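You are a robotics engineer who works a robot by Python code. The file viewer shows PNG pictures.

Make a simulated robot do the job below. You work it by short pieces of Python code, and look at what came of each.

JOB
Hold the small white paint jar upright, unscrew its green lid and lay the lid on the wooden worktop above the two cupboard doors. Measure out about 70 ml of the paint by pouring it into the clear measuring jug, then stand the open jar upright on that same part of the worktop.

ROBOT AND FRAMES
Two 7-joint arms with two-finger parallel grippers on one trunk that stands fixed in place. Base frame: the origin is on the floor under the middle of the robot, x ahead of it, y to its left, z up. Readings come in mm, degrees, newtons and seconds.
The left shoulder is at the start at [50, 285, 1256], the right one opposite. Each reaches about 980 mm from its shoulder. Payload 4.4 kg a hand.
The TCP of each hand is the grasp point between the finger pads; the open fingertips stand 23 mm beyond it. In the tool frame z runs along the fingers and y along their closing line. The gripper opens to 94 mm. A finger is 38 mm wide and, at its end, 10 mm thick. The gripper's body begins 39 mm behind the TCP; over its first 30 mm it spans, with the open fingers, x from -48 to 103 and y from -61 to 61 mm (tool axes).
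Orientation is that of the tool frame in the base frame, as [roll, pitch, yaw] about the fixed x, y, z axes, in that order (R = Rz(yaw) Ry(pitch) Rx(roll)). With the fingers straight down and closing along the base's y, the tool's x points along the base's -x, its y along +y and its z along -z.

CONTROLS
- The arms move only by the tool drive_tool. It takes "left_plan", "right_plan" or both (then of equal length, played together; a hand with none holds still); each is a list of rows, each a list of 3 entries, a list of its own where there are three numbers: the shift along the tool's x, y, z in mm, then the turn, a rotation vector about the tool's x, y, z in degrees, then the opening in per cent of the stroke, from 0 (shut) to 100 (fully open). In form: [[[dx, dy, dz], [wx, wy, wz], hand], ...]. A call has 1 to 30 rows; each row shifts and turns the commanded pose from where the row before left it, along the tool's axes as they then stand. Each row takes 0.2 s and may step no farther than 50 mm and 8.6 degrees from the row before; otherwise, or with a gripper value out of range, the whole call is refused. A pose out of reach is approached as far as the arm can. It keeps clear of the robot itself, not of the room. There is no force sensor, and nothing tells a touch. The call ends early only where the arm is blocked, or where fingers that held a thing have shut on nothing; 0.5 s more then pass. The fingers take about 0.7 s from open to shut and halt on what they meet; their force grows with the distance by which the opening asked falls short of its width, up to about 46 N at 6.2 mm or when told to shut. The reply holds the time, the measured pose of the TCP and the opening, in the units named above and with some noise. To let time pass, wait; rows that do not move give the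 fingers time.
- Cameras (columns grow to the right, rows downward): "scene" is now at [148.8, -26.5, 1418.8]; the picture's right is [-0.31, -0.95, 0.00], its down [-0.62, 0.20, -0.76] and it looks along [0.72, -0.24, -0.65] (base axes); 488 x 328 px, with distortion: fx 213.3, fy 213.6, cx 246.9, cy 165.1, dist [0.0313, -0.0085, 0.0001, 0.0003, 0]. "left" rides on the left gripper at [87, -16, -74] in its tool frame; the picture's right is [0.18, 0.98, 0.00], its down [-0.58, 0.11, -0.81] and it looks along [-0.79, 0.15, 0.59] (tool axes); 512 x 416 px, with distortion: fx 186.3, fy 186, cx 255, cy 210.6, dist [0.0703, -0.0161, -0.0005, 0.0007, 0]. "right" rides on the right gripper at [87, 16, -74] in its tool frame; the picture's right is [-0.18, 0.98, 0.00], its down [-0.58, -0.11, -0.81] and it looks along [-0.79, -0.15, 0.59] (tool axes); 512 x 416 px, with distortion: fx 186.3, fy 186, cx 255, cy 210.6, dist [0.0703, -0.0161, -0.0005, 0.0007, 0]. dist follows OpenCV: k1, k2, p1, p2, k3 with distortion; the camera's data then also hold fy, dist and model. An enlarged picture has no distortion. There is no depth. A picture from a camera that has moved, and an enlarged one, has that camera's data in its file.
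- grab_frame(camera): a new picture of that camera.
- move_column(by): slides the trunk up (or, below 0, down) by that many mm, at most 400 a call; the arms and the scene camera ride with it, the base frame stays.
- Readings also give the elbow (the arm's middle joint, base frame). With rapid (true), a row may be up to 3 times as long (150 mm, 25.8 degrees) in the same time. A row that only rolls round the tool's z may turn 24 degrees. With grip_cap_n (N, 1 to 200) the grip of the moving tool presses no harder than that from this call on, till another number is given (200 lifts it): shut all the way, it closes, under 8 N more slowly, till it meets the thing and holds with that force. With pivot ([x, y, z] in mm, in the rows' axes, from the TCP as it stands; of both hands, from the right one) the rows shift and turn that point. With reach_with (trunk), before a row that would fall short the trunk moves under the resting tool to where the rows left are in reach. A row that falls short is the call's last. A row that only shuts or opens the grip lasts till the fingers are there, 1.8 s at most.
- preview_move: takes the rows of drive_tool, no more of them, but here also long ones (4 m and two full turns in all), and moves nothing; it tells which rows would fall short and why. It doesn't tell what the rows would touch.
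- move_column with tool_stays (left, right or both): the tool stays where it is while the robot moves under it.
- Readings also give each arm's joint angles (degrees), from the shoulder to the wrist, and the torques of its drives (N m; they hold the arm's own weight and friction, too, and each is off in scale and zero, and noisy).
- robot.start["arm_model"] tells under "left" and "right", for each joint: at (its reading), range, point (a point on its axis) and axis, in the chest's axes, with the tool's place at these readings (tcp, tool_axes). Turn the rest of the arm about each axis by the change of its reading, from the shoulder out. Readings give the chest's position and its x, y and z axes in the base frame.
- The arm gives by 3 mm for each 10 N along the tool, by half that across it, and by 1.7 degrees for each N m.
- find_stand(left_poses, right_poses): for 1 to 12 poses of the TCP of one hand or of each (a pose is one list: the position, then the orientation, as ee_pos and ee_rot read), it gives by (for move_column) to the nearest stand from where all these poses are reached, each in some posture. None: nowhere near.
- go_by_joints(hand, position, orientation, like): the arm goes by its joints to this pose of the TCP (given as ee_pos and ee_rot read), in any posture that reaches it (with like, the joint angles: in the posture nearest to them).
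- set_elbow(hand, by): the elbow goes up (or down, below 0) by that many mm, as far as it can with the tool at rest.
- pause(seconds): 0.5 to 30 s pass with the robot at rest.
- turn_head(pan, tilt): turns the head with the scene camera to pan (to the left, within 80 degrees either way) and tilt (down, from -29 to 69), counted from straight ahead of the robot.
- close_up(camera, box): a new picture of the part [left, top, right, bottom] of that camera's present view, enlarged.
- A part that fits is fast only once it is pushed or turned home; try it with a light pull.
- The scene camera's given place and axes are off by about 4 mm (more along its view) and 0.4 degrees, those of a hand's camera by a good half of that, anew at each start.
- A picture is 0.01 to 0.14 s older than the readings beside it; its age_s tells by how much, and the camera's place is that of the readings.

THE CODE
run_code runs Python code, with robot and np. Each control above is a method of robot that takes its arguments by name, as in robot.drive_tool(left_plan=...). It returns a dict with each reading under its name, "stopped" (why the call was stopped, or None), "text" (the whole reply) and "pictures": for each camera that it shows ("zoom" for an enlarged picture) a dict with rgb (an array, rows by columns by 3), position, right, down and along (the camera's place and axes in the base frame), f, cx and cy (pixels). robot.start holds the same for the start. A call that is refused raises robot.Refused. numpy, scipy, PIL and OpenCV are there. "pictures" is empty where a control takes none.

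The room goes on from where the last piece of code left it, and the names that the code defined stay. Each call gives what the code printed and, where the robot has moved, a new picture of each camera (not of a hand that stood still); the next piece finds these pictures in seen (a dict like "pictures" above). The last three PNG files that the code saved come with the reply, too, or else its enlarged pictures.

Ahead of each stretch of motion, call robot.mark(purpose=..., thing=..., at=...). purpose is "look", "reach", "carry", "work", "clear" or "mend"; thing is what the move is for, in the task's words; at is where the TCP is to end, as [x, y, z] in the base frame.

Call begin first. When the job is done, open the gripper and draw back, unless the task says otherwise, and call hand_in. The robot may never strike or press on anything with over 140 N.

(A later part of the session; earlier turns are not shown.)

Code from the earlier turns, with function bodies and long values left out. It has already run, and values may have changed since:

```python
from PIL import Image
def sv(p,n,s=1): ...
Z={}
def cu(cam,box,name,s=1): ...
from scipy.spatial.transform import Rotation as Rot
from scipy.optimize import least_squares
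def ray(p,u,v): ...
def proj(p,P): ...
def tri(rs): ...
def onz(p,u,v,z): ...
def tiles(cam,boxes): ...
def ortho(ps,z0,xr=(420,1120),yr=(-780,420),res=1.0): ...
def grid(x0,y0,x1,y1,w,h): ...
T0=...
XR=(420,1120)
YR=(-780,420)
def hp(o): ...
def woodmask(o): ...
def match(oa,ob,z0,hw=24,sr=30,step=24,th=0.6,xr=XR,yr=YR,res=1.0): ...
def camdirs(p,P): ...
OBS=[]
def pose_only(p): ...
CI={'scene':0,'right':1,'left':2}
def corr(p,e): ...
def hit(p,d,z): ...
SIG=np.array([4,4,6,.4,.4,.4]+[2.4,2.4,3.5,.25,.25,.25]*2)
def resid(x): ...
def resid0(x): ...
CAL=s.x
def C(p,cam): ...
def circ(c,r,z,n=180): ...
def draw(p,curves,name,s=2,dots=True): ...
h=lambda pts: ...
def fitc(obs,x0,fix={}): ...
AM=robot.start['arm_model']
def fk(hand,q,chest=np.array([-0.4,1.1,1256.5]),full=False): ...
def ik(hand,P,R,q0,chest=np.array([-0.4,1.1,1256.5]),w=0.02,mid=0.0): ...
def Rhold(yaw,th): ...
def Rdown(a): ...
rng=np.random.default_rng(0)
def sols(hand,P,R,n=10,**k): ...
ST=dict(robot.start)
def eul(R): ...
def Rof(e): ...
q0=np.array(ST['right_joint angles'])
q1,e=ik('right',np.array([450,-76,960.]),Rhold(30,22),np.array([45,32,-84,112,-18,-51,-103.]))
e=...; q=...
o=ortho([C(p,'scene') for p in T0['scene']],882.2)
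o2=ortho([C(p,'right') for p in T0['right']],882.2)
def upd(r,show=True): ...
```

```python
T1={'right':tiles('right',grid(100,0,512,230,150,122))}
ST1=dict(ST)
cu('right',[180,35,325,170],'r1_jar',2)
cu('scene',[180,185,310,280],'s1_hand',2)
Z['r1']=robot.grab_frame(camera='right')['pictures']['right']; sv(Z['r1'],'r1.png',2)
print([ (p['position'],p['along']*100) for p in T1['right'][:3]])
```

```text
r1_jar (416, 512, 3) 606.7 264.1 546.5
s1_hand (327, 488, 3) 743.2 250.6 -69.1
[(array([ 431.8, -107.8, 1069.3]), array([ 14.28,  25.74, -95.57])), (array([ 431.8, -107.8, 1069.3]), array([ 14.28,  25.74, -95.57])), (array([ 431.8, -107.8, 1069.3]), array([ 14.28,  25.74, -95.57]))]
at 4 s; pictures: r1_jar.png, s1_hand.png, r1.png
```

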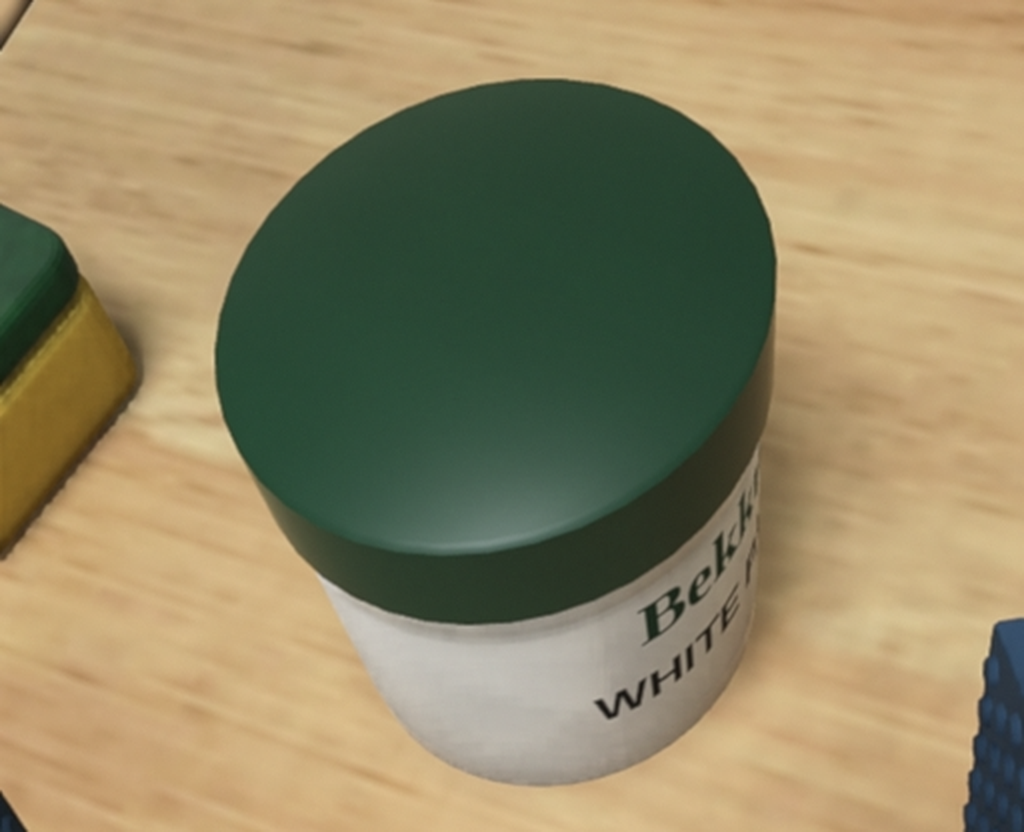

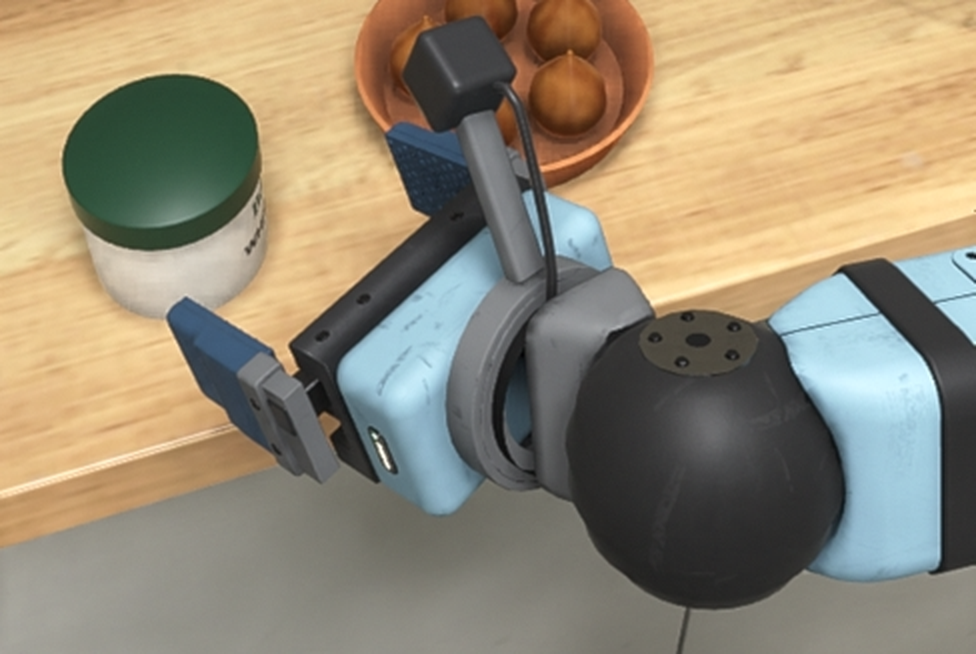

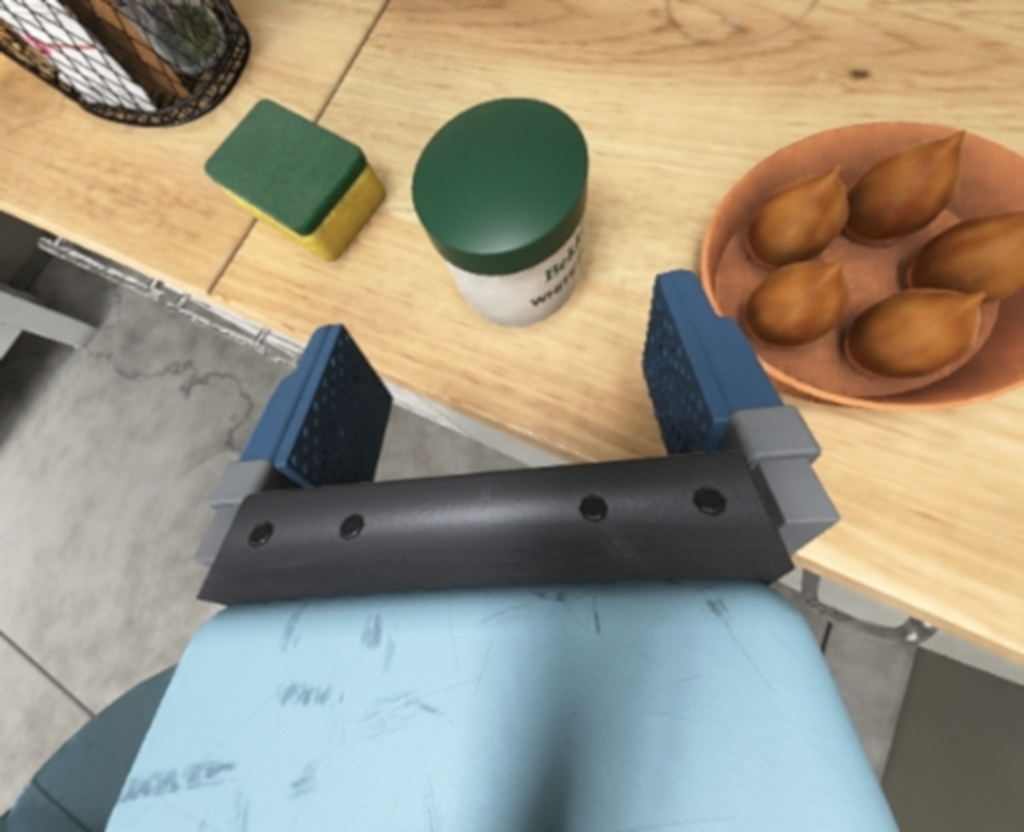

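```python
def addobs(a,Ta,b,Tb,sr=14,xr=XR,yr=YR,**k):
    pa=[C(p,a) for p in Ta];pb=[C(p,b) for p in Tb]
    m=match(ortho(pa,CAL[18],xr,yr),ortho(pb,CAL[18],xr,yr),CAL[18],sr=sr,xr=xr,yr=yr,**k); print(a,b,len(m),np.median(m[:,1]-m[:,0],axis=0))
    OBS.append((a,pose_only(Ta[0]),camdirs(pa[0],m[:,0]),b,pose_only(Tb[0]),camdirs(pb[0],m[:,1])))
def solvecal():
    global CAL
    s=least_squares(resid0,CAL,loss='soft_l1'); s=least_squares(resid,s.x); CAL=s.x
    print(CAL[:18].reshape(3,6),CAL[18]); print(np.sqrt(np.diag(np.linalg.inv(s.jac.T@s.jac)))); print(np.median(abs(s.fun[18:]))*.6)
addobs('scene',T0['scene'],'right',T1['right']); addobs('right',T0['right'],'right',T1['right'])
solvecal()
def fitjar():
    ps=C(Z['z1'],'scene');pr=C(Z['r_jar'],'right');pl=C(Z['l_jar'],'left');p1=C(Z['r1_jar'],'right')
    top=[(ps,[(154.5,152),(246,85),(309,135),(218,206),(175,112),(285,185),(170,188)]),(pr,h([(708,380),(450,646),(319,520),(580,250),(400,340),(620,568),(680,297),(350,610)])),(pl,h([(240,143),(85,0),(345,30),(150,100)])),(p1,h([(216,360),(545,79),(776,262),(440,555),(300,180),(700,130),(700,438),(290,506)]))]
    L,e=fitc(top,[555,-15,940,38]);print('lidtop',L,e)
    Lb,e=fitc([(p1,h([(480,623),(380,607),(600,596),(700,522)]))],L-[0,0,15,0],{0:L[0],1:L[1],3:L[3]});print('lidbot',Lb,e)
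    B,e=fitc([(ps,[(238,278),(200,267),(280,267),(308,238),(184,248)]),(pr,h([(485,139),(390,168),(300,255),(264,370),(545,155)])),(p1,h([(540,785),(450,761),(650,753),(720,685)]))],L-[0,0,60,0]);print('bot',B,e)
    return L,Lb,B
L,Lb,B=fitjar()
draw(C(Z['r1_jar'],'right'),[circ(L,L[3],L[2],60),circ(L,L[3],Lb[2],60),circ(B,B[3],B[2],60)],'a.png')
Rr=Rof(ST['right_ee_rot']);Pr=np.array(ST['right_ee_pos'])
a=C(Z['s1_hand'],'scene');b=C(Z['r1'],'right')
for n,s_,r_ in [('screw1',(322,335),(260,534)),('screw2',(363,298),(352,526)),('screw3',(457,216),(593,509)),('railfront',(289,345),(248,495)),('railback',(320,369),(198,599)),('ltip',(187,297),(341,324)),('rtip',(388,130),(660,274))]:
    X,e=tri([ray(a,*h([s_])[0]),ray(b,*h([r_])[0])]); print(n,Rr.T@(X-Pr),e)
def ontool(p,uv,ax,val):
    o,d=ray(p,*h([uv])[0]); o=Rr.T@(o-Pr);d=Rr.T@d; return o+d*(val-o[ax])/d[ax]
for n,uv,y in [('rail low front',(331,442),-51),('rail low back',(378,484),-51),('blue low back',(440,515),-51),('blue up front',(338,372),-51),('tip out',(167,320),-57),('tip low',(203,393),-57),('carriage',(325,482),-61)]:
    print(n,ontool(a,uv,1,y))
```

```text
scene right 31 [-7.03 -6.84  0.  ]
right right 30 [-6.85 -6.31  0.  ]
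[[ 3.58  0.69 -1.18 -0.19  0.5  -0.3 ]
 [ 2.71  1.05 -1.96 -0.11  0.24 -0.2 ]
 [-2.82 -0.8   2.02  0.24 -0.41 -0.1 ]] 870.8215979379031
[0.84 0.7  1.9  0.03 0.05 0.06 0.61 0.82 1.93 0.04 0.06 0.06 0.31 0.88 2.02 0.05 0.06 0.07 1.76]
0.14514605642109935
lidtop [549.17 -21.69 937.81  38.93] 0.5300621544828303
lidbot [549.17 -21.69 922.84  38.93] 0.20428143953820654
bot [549.05 -21.42 870.08  36.21] 0.20908730289066024
screw1 [ 26.95 -37.9  -50.4 ] [0.3, 0.3]
screw2 [ 26.85 -20.03 -50.29] [0.4, 0.4]
screw3 [ 26.66  23.06 -50.6 ] [0.3, 0.3]
railfront [ 25.47 -45.52 -41.5 ] [0.0, 0.0]
railback [ 25.25 -46.79 -60.05] [0.8, 0.8]
ltip [ 19.08 -46.5   19.96] [0.1, 0.1]
rtip [21.14 49.62 17.62] [0.3, 0.3]
rail low front [ -5.03 -51.   -53.78]
rail low back [-11.84 -51.   -73.71]
blue low back [  -5.83  -51.   -104.76]
blue up front [ 38.17 -51.   -79.23]
tip out [ 18.83 -57.    17.18]
tip low [-15.26 -57.    16.77]
carriage [ -8.36 -61.   -61.03]
at 4 s; pictures: a.png
```

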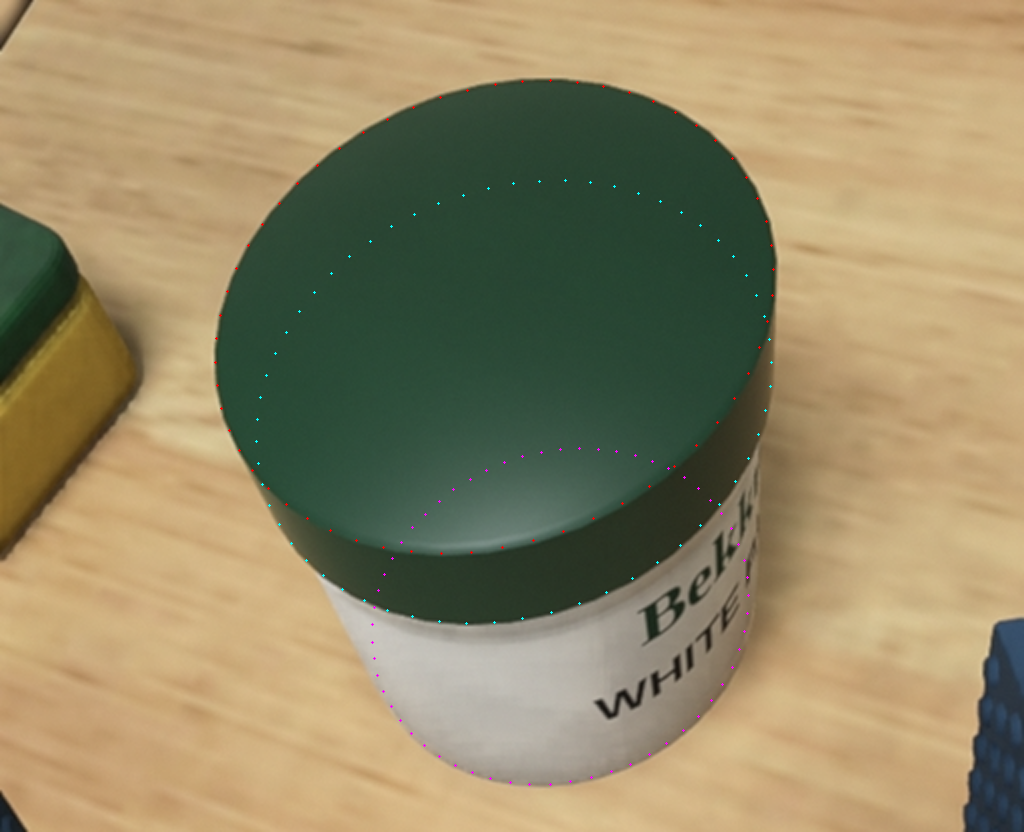

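```python
def pose(hand): return np.array(ST[hand+'_ee_pos'],float),Rof(ST[hand+'_ee_rot'])
def rows_from(poses,grips):
    rows=[]
    for i in range(1,len(poses)):
        (P0,R0),(P1,R1)=poses[i-1],poses[i]
        g=grips if np.isscalar(grips) else grips[i-1]
        rows.append([[round(float(v),3) for v in R0.T@(P1-P0)],[round(float(v),4) for v in np.degrees(Rot.from_matrix(R0.T@R1).as_rotvec())],float(g)])
    return rows
def prof(n,ramp=2):
    v=np.minimum(1,np.minimum(np.arange(1,n+1),np.arange(n,0,-1))/(ramp+1)); return np.r_[0,np.cumsum(v)]/v.sum()
def Rz(a): return Rot.from_euler('z',a,degrees=True).as_matrix()
def line(P0,R0,P1,R1,n,ramp=2,ctrl=None):
    w=Rot.from_matrix(R0.T@R1).as_rotvec(); out=[]
    from math import comb
    pts=[np.array(P0,float)]+[np.array(c,float) for c in (ctrl or [])]+[np.array(P1,float)]; m=len(pts)-1
    for s in prof(n,ramp):
        out.append((sum(comb(m,i)*s**i*(1-s)**(m-i)*pts[i] for i in range(m+1)),R0@Rot.from_rotvec(w*s).as_matrix()))
    return out
def mx(rows): return max(np.linalg.norm(r[0]) for r in rows),max(np.linalg.norm(r[1]) for r in rows),len(rows)
P0,R0=pose('left'); P1=np.array([549,-21.6,1040])
ps=[(P0+(P1-P0)*s,Rz(-240*s)@R0) for s in prof(30,1)]
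rows=rows_from(ps,100);print(mx(rows))
print(robot.preview_move(left_plan=rows)['text'])
```

```text
(np.float64(12.847242077582255), np.float64(8.2759), 30)
every row is in reach
at 4 s; pictures: scene
```

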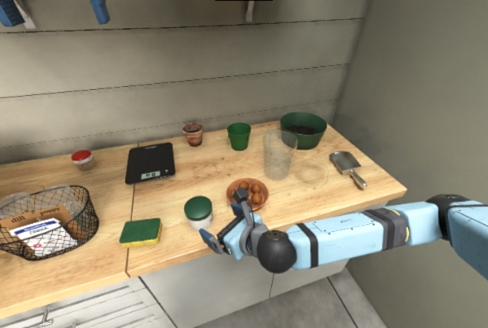

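```python
P1=np.array([549,-21.6,1065])
ps=[(P0+(P1-P0)*s,Rz(-240*s)@R0) for s in prof(30,1)]
rows=rows_from(ps,100)
robot.mark(purpose='reach',thing='green lid',at=[549,-22,948])
r=upd(robot.drive_tool(left_plan=rows))
cu('scene',[120,70,260,200],'s2_hand',2)
```

```text
t: 10.8
left_ee_pos: [550.3, -23.0, 1064.1]
left_ee_rot: [-179.9, 0.1, -60.1]
left_finger_gap: 94.1
left_joint angles: [86.9, 14.1, -90.4, 94.1, 87.0, -89.2, -160.1]
left_joint torques: [27.67, 0.38, 9.29, 1.01, -0.12, -0.33, 0.26]
left_elbow: [464.9, 367.9, 1233.4]
right_ee_pos: [454.3, -74.0, 962.0]
right_ee_rot: [-179.6, -68.1, 29.5]
right_finger_gap: 94.1
right_joint angles: [44.0, 41.3, -84.2, 129.6, -15.3, -59.5, -106.1]
right_joint torques: [12.78, 3.39, 9.81, 5.64, -0.62, 0.42, -0.09]
right_elbow: [281.8, -548.2, 1021.3]
left joints allow a turn about the tool's z of: [10.0, -330.0]
trunk travel left (down, up): [-336.0, 228.0]
chest position: [-0.4, 1.1, 1257.0]
chest axes: [[1.0, 0.0, 0.0], [0.0, 1.0, 0.0], [0.0, 0.0, 1.0]]
head pan, tilt: [-18.0, 40.6]
s2_hand (327, 488, 3) 540.7 386.7 239.2
at 11 s; pictures: scene, left, s2_hand.png
```

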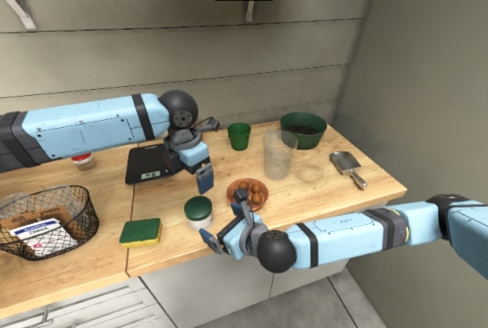

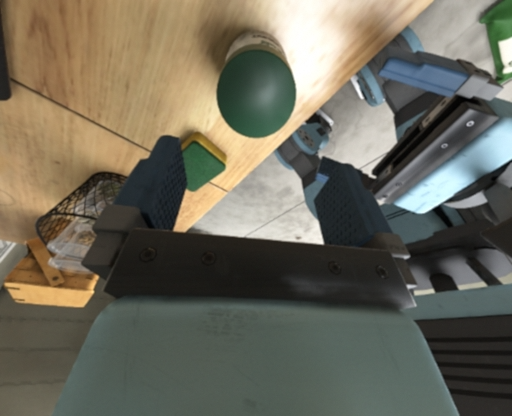

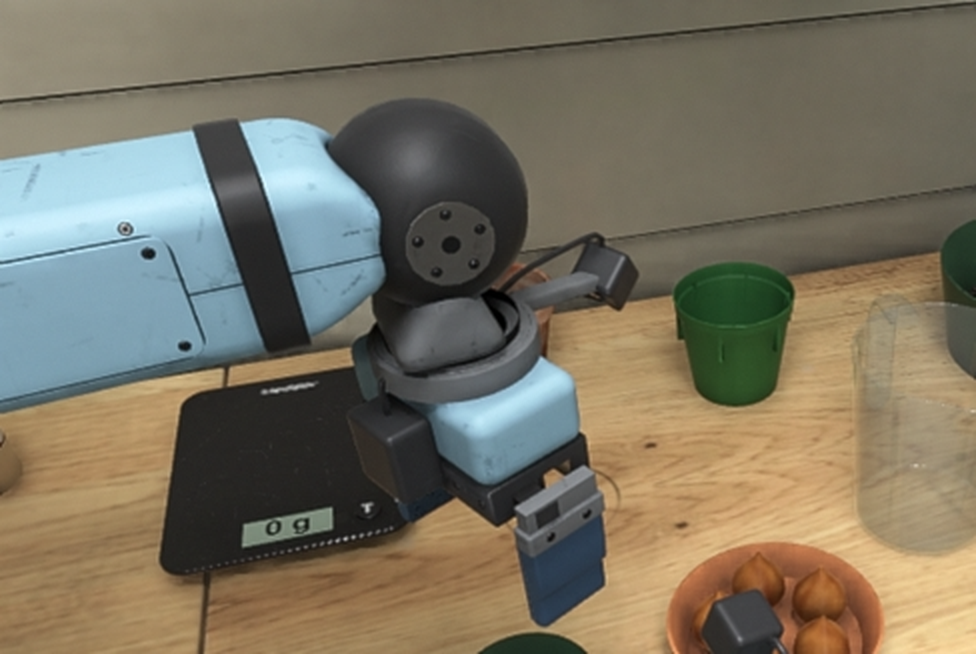

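```python
T2={'left':tiles('left',grid(0,0,420,230,150,122))}
addobs('scene',T0['scene'],'left',T2['left']); addobs('right',T0['right'],'left',T2['left']); addobs('right',T1['right'],'left',T2['left'])
solvecal(); L,Lb,B=fitjar()
cu('left',[195,20,320,145],'l2_jar',2)
draw(C(Z['l2_jar'],'left'),[circ(L,L[3],L[2],60),circ(L,L[3],Lb[2],60),circ(B,B[3],B[2],60)],'l2_jar.png')
cu('left',[350,40,512,230],'l2_hand',2)
cu('scene',[150,125,230,185],'s2b',2)
Rr=Rof(ST['left_ee_rot']);Pr=np.array(ST['left_ee_pos']);a=C(Z['s2_hand'],'scene')
for n,uv in [('top far',(347,412)),('top near',(388,442)),('bot near',(402,503)),('bot far',(361,472))]:
    print(n,ontool(a,uv,0,-48),ontool(a,uv,0,-46))
```

```text
scene left 35 [3.91 2.24 0.  ]
right left 37 [3.84 2.17 0.  ]
right left 14 [3.13 1.87 0.  ]
[[ 3.47  2.48  1.65 -0.1   0.37 -0.36]
 [ 2.74 -1.06  0.74 -0.24  0.37 -0.24]
 [-1.55 -5.4   3.65 -0.13 -0.35 -0.23]] 867.8206093867781
[0.34 0.25 0.51 0.02 0.04 0.04 0.29 0.24 0.52 0.03 0.04 0.05 0.23 0.47 0.43 0.04 0.04 0.05 0.29]
0.1725556577205107
lidtop [551.1  -20.69 935.24  38.91] 0.5819222180891978
lidbot [551.1  -20.69 920.66  38.91] 0.2052321180462547
bot [551.3  -20.44 867.01  36.23] 0.24450656689089015
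l2_jar (416, 512, 3) 664.4 247.4 646.3
l2_hand (416, 512, 3) 428.3 -54.6 372.0
s2b (327, 488, 3) 1165.6 553.3 218.6
top far [-48.   -12.08 -82.62] [-46.   -17.01 -78.96]
top near [-48.    17.93 -83.26] [-46.    13.41 -79.61]
bot near [-48.    14.82 -48.95] [-46.    10.25 -44.84]
bot far [-48.   -16.74 -47.71] [-46.   -21.73 -43.58]
at 11 s; pictures: l2_jar.png, l2_hand.png, s2b.png
```

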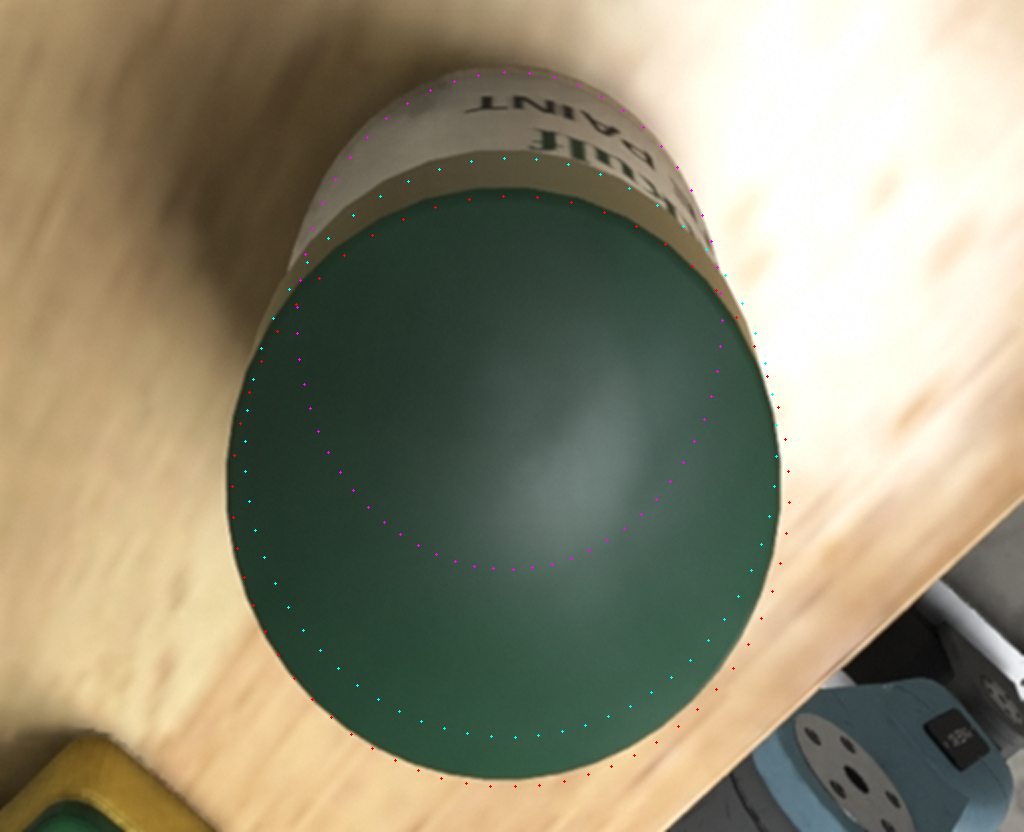

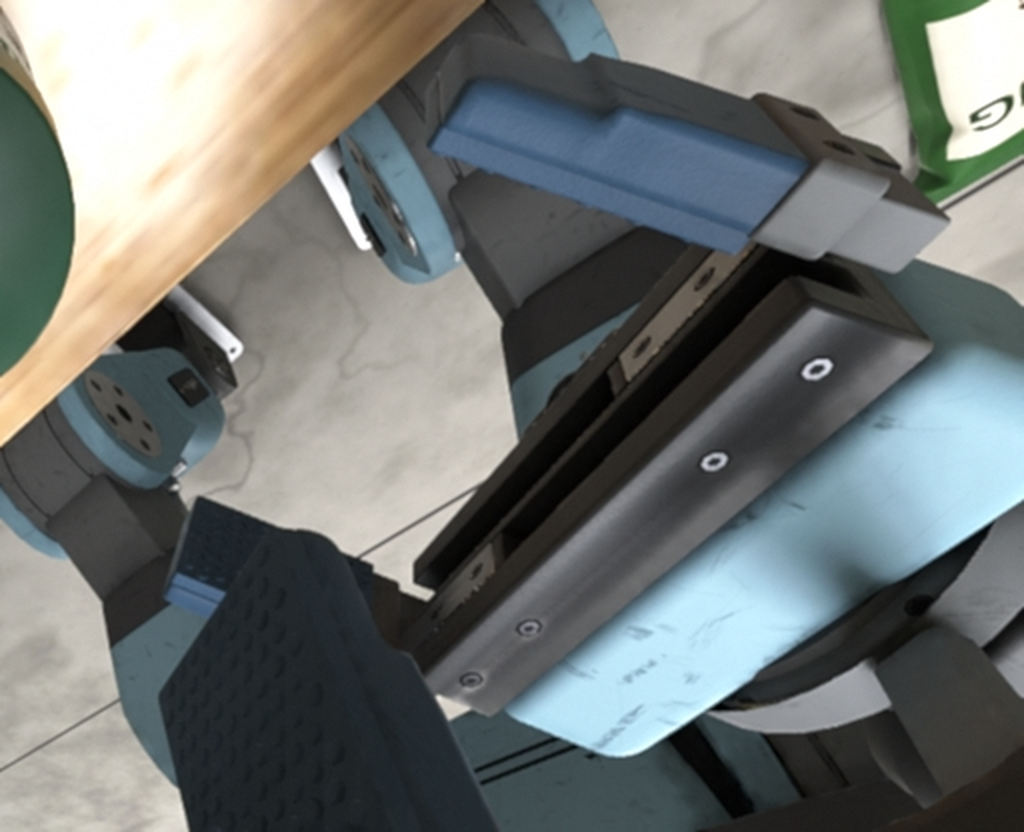

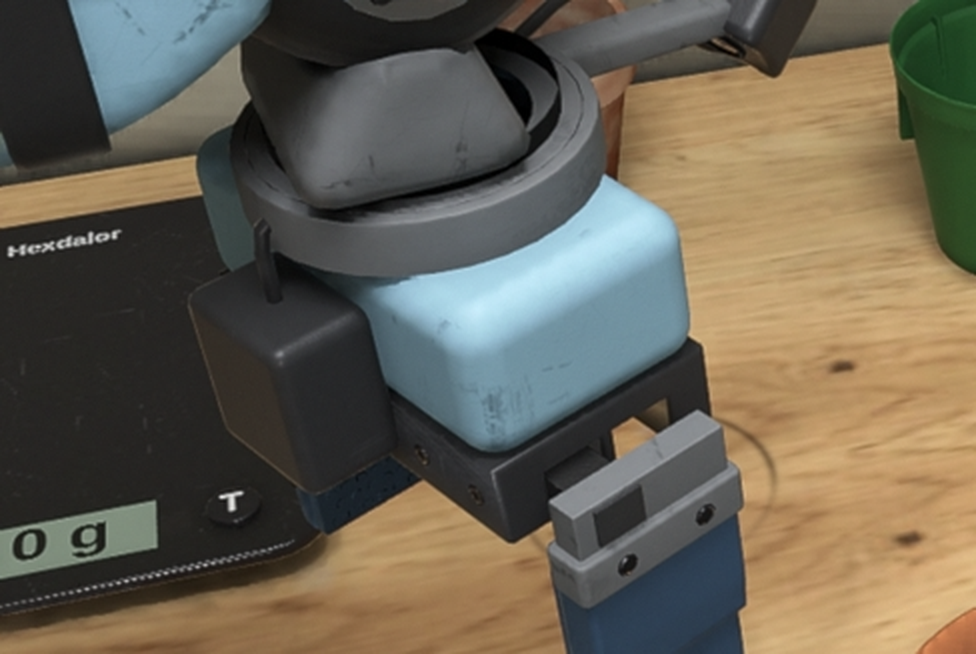

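```python
q=np.array(ST['right_joint angles'])
for yaw in (30,45,60,70,80):
    R=Rhold(yaw,3);P=np.array([535,-10,960])-14*Rhold(yaw,0)[:,2]
    q,e=ik('right',P,R,q);print(yaw,q.round(0),round(e,1),fk('right',q,full=True)[2][3].round(0))
Z['l2']=robot.grab_frame(camera='left')['pictures']['left']
cu('left',[75,120,260,300],'lf1',2);cu('left',[270,140,440,310],'lf2',2);cu('right',[85,120,425,310],'rf1',2)
```

```text
30 [ 41.  32. -81. 114. -41. -49. -93.] 0.0 [ 294. -488.  982.]
45 [ 44.  36. -82. 113. -41. -30. -88.] 0.0 [ 296. -516. 1007.]
60 [ 43.  38. -76. 110. -44.  -8. -85.] 0.0 [ 285. -527. 1007.]
70 [ 41.  37. -71. 106. -43.   7. -87.] 0.0 [ 280. -524. 1000.]
80 [ 41.  36. -69. 102. -40.  21. -89.] 0.0 [ 286. -518.  999.]
lf1 (416, 512, 3) 436.3 451.6 209.1
lf2 (416, 512, 3) 461.8 19.7 173.3
rf1 (416, 512, 3) 293.0 256.3 201.2
at 11 s; pictures: lf1.png, lf2.png, rf1.png
```

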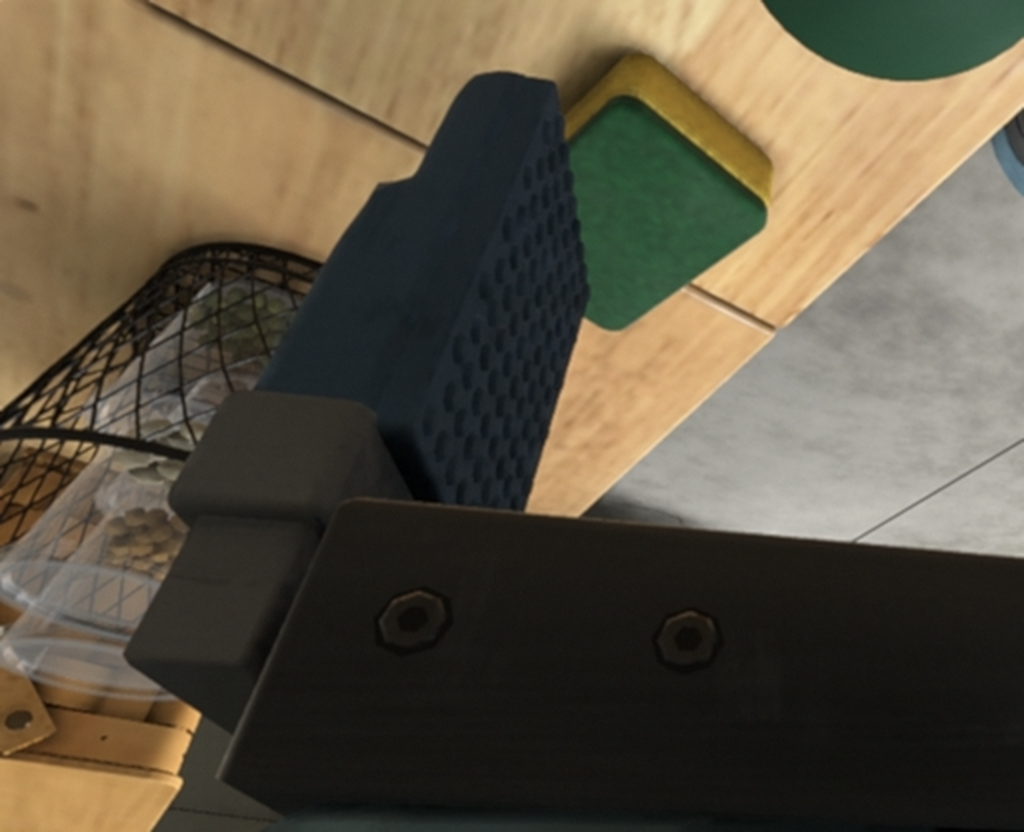

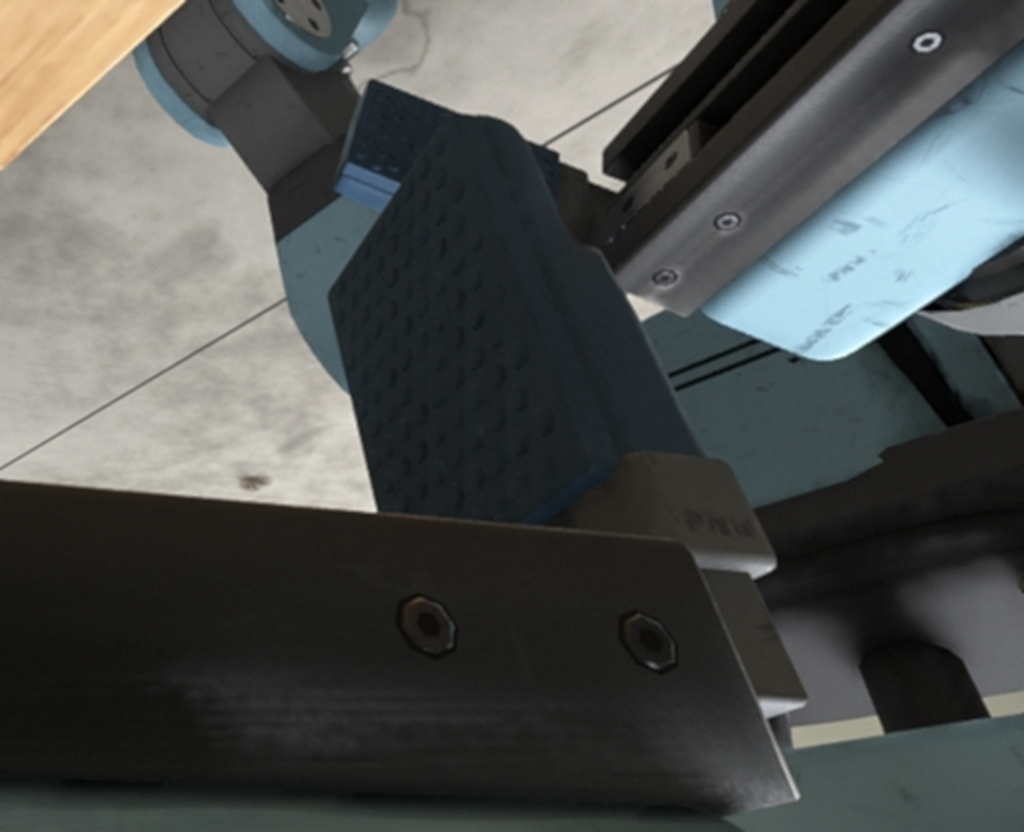

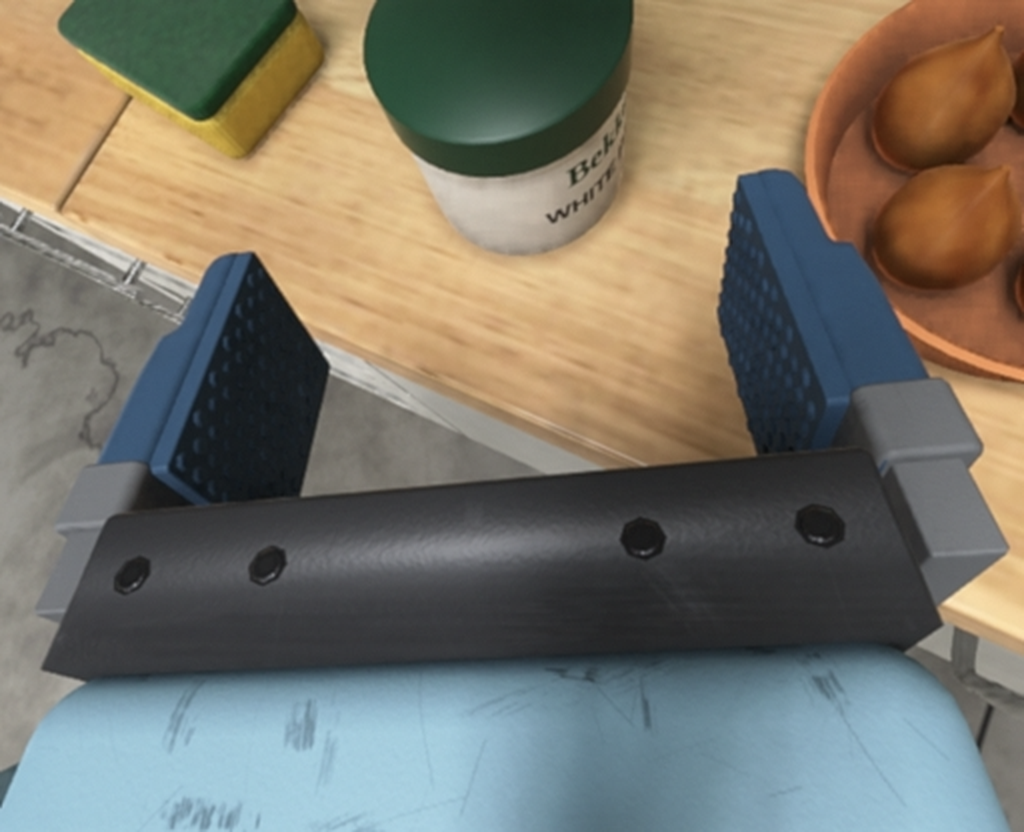

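```python
def intool(p,hand):
    P,R=pose(hand); q=dict(p); q['position']=R.T@(p['position']-P)
    for k in('right','down','along'): q[k]=R.T@p[k]
    return q
tl1,tl2,tr1=intool(Z['lf1'],'left'),intool(Z['lf2'],'left'),intool(Z['rf1'],'right')
print(tl1['position'],tr1['position'])
PL2,RL2=pose('left');PR2,RR2=pose('right')
# g: screw x,z,y1,y2 ; rail x,y,zback ; tip x,y,z
def gp(g,n,sy,sx=1):
    return {'s1':[sx*g[0],sy*g[2],g[1]],'s2':[sx*g[0],sy*g[3],g[1]],'rb':[sx*g[4],sy*g[5],g[6]],'tip':[sx*g[7],sy*g[8],g[9]]}[n]
GO=[('left',tl1,'s2',-1,1,(414,621)),('left',tl1,'s1',-1,1,(688,640)),('left',tl1,'rb',-1,1,(219,776)),('left',tl1,'tip',-1,1,(554,80)),('left',tl1,'tip',-1,-1,(588,292)),
('left',tl2,'s2',1,1,(649,641)),('left',tl2,'s1',1,1,(427,625)),('left',tl2,'rb',1,1,(800,798)),('left',tl2,'tip',1,1,(451,113)),('left',tl2,'tip',1,-1,(328,293)),
('right',tr1,'s2',-1,1,(132,575)),('right',tr1,'s1',-1,1,(268,565)),('right',tr1,'s1',1,1,(643,538)),('right',tr1,'s2',1,1,(820,526)),('right',tr1,'rb',-1,1,(41,668)),('right',tr1,'rb',1,1,(944,625)),('right',tr1,'tip',-1,1,(252,252)),('right',tr1,'tip',-1,-1,(330,367)),('right',tr1,'tip',1,1,(738,176)),('right',tr1,'tip',1,-1,(719,315))]
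XO=[('left',Z['l2_hand'],'right','s2',-1,1,(817,369)),('left',Z['l2_hand'],'right','s1',-1,1,(714,461)),('left',Z['l2_hand'],'right','s1',1,1,(529,628)),('left',Z['l2_hand'],'right','s2',1,1,(470,680)),('left',Z['l2_hand'],'right','tip',-1,1,(429,149)),
('scene',Z['s1_hand'],'right','s2',-1,1,(322,335)),('scene',Z['s1_hand'],'right','s1',-1,1,(363,298)),('scene',Z['s1_hand'],'right','s1',1,1,(457,216)),
('scene',Z['s2b'],'left','s2',1,-1,(476,494)),('scene',Z['s2b'],'left','s1',1,-1,(421,454))]
def vkey(c,p):
    if c=='scene': return None
    return {'right':0,'left':1}[c]+(0 if p['position'][2]>1400 else 2)
def cc(x,c,p):
    q=corr(p,x[6*CI[c]:6*CI[c]+6]); k=vkey(c,p)
    if k is not None:
        e=x[29+6*k:35+6*k]; q=corr(q,np.r_[0,0,0,e[3:]]); q['position']=q['position']+e[:3]
    return q
g0=np.array([25,-49,21,39,25,47,-59,19,47.2,23.]);gs=np.array([3,3,3,3,3,3,3,.7,.4,.7])
def res2(x):
    r=[x[:18]/SIG,(x[19:29]-g0)/gs,x[29:53]/np.tile([.6,.6,.6,.1,.1,.1],4)]
    for c,p,n,sy,sx,uv in GO:
        r.append((proj(corr(p,x[6*CI[c]:6*CI[c]+6]),gp(x[19:29],n,sy,sx))[0]-h([uv])[0])/1.0)
    for c,p,hd,n,sy,sx,uv in XO:
        P,R,k=(PL2,RL2,3) if hd=='left' else (PR2,RR2,2)
        r.append((proj(cc(x,c,p),P+x[29+6*k:32+6*k]+R@gp(x[19:29],n,sy,sx))[0]-h([uv])[0])/1.0)
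    for a,pa,da,b,pb,db in OBS:
        e=(hit(cc(x,a,pa),da,x[18])-hit(cc(x,b,pb),db,x[18]))[:,:2].ravel()/0.7
        r.append(np.sign(e)*np.sqrt(2*np.log1p(e*e/2)))
    return np.concatenate(r)
s=least_squares(res2,np.r_[CAL,g0,np.zeros(24)]);X2=s.x
print(X2[:18].reshape(3,6),X2[18],X2[19:29],X2[29:].reshape(4,6),sep='\n');print(s.fun[53:53+60]);print(np.sqrt(np.diag(np.linalg.inv(s.jac.T@s.jac)))[:19])
CAL=X2[:19].copy(); L,Lb,B=fitjar()
draw(C(Z['l2_jar'],'left'),[circ(L,L[3],L[2],60),circ(L,L[3],Lb[2],60),circ(B,B[3],B[2],60)],'l2_jar.png')
print(fitc([(C(Z['l2_jar'],'left'),h([(227,480),(780,470),(505,187),(500,778),(310,275),(700,272),(310,700),(690,700)]))],L,{3:L[3]}))
```

```text
[ 86.37 -16.95 -74.92] [ 86.48  17.7  -73.74]
[[-43.16  14.89  84.12   3.33   0.12  -4.82]
 [ -8.58 -17.08  86.39  -3.17   9.48  -2.32]
 [  8.25 -17.82  85.63  -3.65  -9.15   0.92]]
916.4929668694541
[ 59.33 -18.88  -9.81 -17.98  63.31 -24.44 -14.82   5.9   15.2   18.89]
[[ -3.36  -0.76  -1.25   0.73  -1.51  -0.93]
 [ -3.14   8.5   -5.79   1.29   2.75   1.3 ]
 [  5.07  15.09  -8.77   0.06   0.03   0.04]
 [  0.73 -23.63  16.62  -3.15   0.24  -1.83]]
[ -5.64 -17.76  -4.42   7.29 -16.08 -17.17  14.77   2.61   1.51  -0.29   4.32 -18.11   0.88   2.95  12.67 -20.86 -13.08  -4.56 -11.92   1.94   1.26
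  13.02   0.84  13.95   1.43   3.15   2.1   -2.86   7.56  -2.27  -2.65   8.92  -6.48  -0.93  -4.04  20.59  15.44   2.84   9.04  -6.63   5.99   4.14
  -5.04  21.94 -24.4   27.24 -29.63 -43.18  67.5   50.33 -49.24  18.99 -22.83 -55.12  37.98 -28.24  -2.37  12.64  29.34   2.72]
[0.91 0.7  0.79 0.08 0.09 0.06 0.06 0.4  0.4  0.09 0.05 0.08 0.05 0.4  0.4  0.09 0.04 0.06 0.94]
lidtop [560.52 -90.92 974.15  92.96] 18.7379693588309
lidbot [560.52 -90.92 966.71  92.96] 2.545621226677705
bot [543.89 -12.96 860.09  45.25] 10.273719001416044
(array([ 577.64, -142.21, 1073.97,   92.96]), np.float64(8.772323626748786e-09))
at 11 s; pictures: l2_jar.png
```

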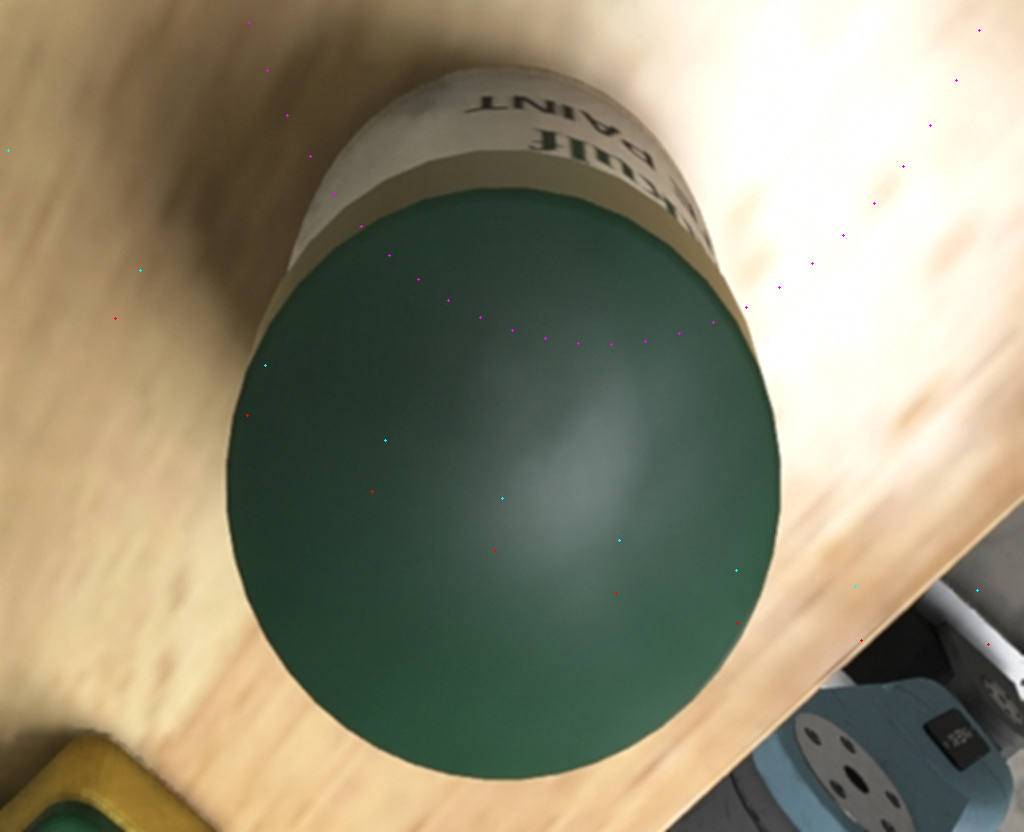

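```python
XO=[(c,p,hd,n,(-sy if c=='left' else sy),sx,uv) for c,p,hd,n,sy,sx,uv in XO]
NOM={'left':np.array([86.6,-16.2,-74.]),'right':np.array([86.6,16.2,-74.])}
def intool(p,hand):
    P,R=pose(hand); q=dict(p); q['position']=NOM[hand].copy()
    for k in('right','down','along'): q[k]=R.T@p[k]
    return q
for t,hd in((tl1,'left'),(tl2,'left'),(tr1,'right')): t['position']=NOM[hd].copy()
PL2=Z['lf1']['position']-RL2@NOM['left'];PR2=Z['rf1']['position']-RR2@NOM['right'];print(PL2,PR2,ST['left_ee_pos'],ST['right_ee_pos'])
CAL=np.r_[3.58,0.69,-1.18,-0.19,0.5,-0.3,2.71,1.05,-1.96,-0.11,0.24,-0.2,-2.82,-3,2.02,0.,-0.41,-0.1,869.]
s=least_squares(res2,np.r_[CAL,g0,np.zeros(24)]);X2=s.x
print(X2[:18].reshape(3,6),X2[18],X2[19:29],X2[29:].reshape(4,6),sep='\n');print(s.fun[53:53+60]);print(np.sqrt(np.diag(np.linalg.inv(s.jac.T@s.jac)))[:19])
CAL=X2[:19].copy(); L,Lb,B=fitjar()
draw(C(Z['l2_jar'],'left'),[circ(L,L[3],L[2],60),circ(L,L[3],Lb[2],60),circ(B,B[3],B[2],60)],'l2_jar.png')
print(fitc([(C(Z['l2_jar'],'left'),h([(227,480),(780,470),(505,187),(500,778),(310,275),(700,272),(310,700),(690,700)]))],L,{3:L[3]}))
```

```text
[ 550.83  -22.43 1065.02] [455.22 -75.2  961.79] [550.3, -23.0, 1064.1] [454.3, -74.0, 962.0]
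[[ 3.2   1.3   0.03 -0.17  0.39 -0.3 ]
 [ 2.42 -0.48 -0.12 -0.1   0.29 -0.18]
 [-1.41 -1.08  2.19  0.08 -0.28 -0.09]]
869.5669285050834
[ 26.08 -48.55  21.66  39.47  25.85  46.98 -58.76  18.4   47.95  22.62]
[[ 0.06  0.69  0.48 -0.06  0.06  0.02]
 [ 0.64 -0.69 -0.45  0.08 -0.03  0.01]
 [-0.38  0.28  0.1  -0.02  0.01 -0.12]
 [-0.28 -0.22 -0.11 -0.02  0.03  0.08]]
[-0.51  0.57 -0.1  -0.55  0.77  0.63  0.24  0.02  1.05 -0.16  0.14  0.43  0.19 -0.16 -1.14 -0.25 -0.2  -0.14  0.13  0.15 -0.02 -0.26  0.12 -0.09
  0.12  0.   -0.25 -0.25  0.05 -0.74  0.23  0.95 -0.44  0.2  -1.38  0.23 -0.39 -0.26  0.61  0.11 -0.06  0.17  0.1  -0.2  -0.05  0.25  0.02  0.39
 -0.64 -0.2   0.32 -0.03  0.32 -0.26 -0.52  0.19 -0.36  0.34 -0.82 -0.23]
[0.52 0.46 0.75 0.03 0.05 0.05 0.15 0.41 0.48 0.07 0.07 0.07 0.14 0.41 0.47 0.08 0.07 0.06 0.7 ]
lidtop [550.38 -20.56 936.17  38.98] 0.6693610749354629
lidbot [550.38 -20.56 922.04  38.98] 0.19393067089084998
bot [550.12 -20.54 870.02  36.91] 0.7384369116415677
(array([551.08, -20.08, 937.11,  38.98]), np.float64(0.2312675616069491))
at 11 s; pictures: l2_jar.png
```

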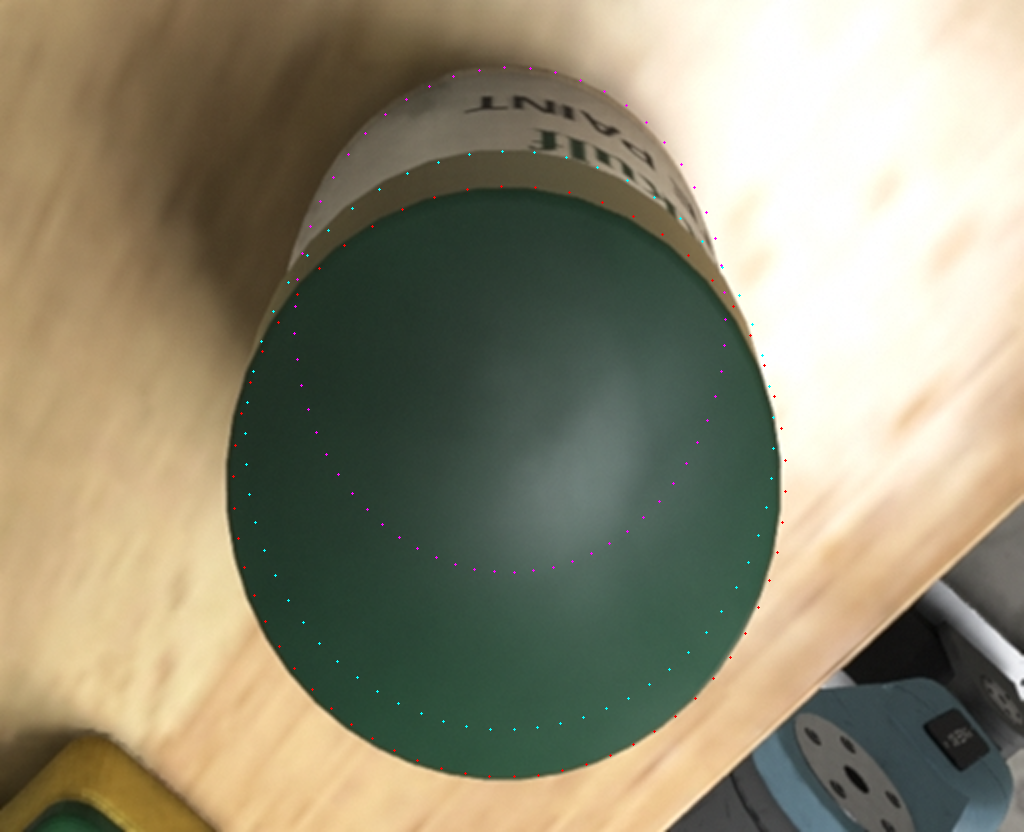

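```python
def tpose(hand):
    p=robot.grab_frame(camera=hand)['pictures'][hand]; P,R=pose(hand); return p['position']-R@NOM[hand],R
PL,RL=tpose('left');PR,RR=tpose('right')
def test(H,yaw,th=3,s=14,ht=27,h0=-67,n=16,gl=82):
    H=np.array(H,float)
    lp=[(PL,RL),(np.array([551,-20.2,948.4]),Rdown(h0)),(H+[0,0,78.6],Rdown(h0)),(H+[0,0,78.6],Rdown(h0))]
    G=(H+[0,0,ht]-s*Rhold(yaw,0)[:,2],Rhold(yaw,th))
    rp=[(PR,RR),(PR,RR),(G[0]-70*Rhold(yaw,0)[:,2],G[1]),G]
    for i in range(1,n+1): lp.append((H+[0,0,78.6+i*.2],Rdown(h0+20*i)));rp.append(G)
    print(robot.preview_move(left_plan=rows_from(lp,[100]+[gl]*(n+2)),right_plan=rows_from(rp,[100,100,100]+[78]*n))['text'])
test([535,0,933],55)
```

```text
every row is in reach
at 11 s; pictures: scene
```

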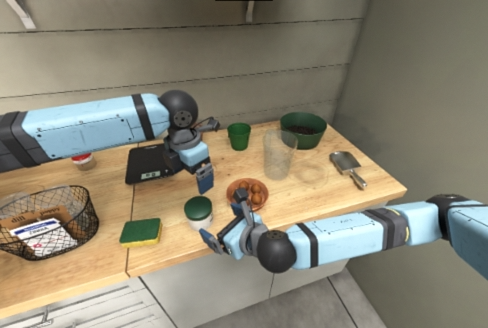

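```python
rows=rows_from(line(PL,RL,[551,-20.2,948.4],Rdown(-67),8,2),100);print(mx(rows))
r=upd(robot.drive_tool(left_plan=rows))
print(tpose('left')[0])
cu('left',[130,90,390,300],'l3',2);cu('right',[160,0,370,170],'r3',2)
draw(C(Z['l3'],'left'),[circ([551,-20.2],39,936.7,60)],'l3.png')
```

```text
(np.float64(19.44111563156806), np.float64(1.150241996277305), 8)
t: 12.8
left_ee_pos: [550.8, -20.3, 948.9]
left_ee_rot: [179.8, -0.1, -67.0]
left_finger_gap: 94.1
left_joint angles: [79.3, 13.5, -96.7, 90.9, 79.6, -81.0, -168.2]
left_joint torques: [27.53, -0.83, 8.87, 1.62, -0.12, -0.39, 0.13]
left_elbow: [457.4, 363.6, 1175.0]
right_ee_pos: [454.4, -74.0, 961.9]
right_ee_rot: [-179.6, -68.1, 29.5]
right_finger_gap: 94.1
right_joint angles: [44.2, 41.3, -84.2, 129.8, -15.0, -59.6, -106.2]
right_joint torques: [12.93, 3.62, 10.19, 5.61, -0.56, 0.44, -0.15]
right_elbow: [281.2, -544.3, 1019.4]
left joints allow a turn about the tool's z of: [0.0, -360.0]
trunk travel left (down, up): [-336.0, 228.0]
chest position: [1.3, -0.2, 1254.5]
chest axes: [[1.0, 0.0, -0.0001], [0.0, 1.0, -0.0001], [0.0001, 0.0001, 1.0]]
head pan, tilt: [-18.0, 40.6]
[551.56 -20.53 949.61]
l3 (416, 512, 3) 376.2 246.9 237.6
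r3 (416, 512, 3) 464.7 232.7 499.3
at 13 s; pictures: scene, left, r3.png, l3.png
```

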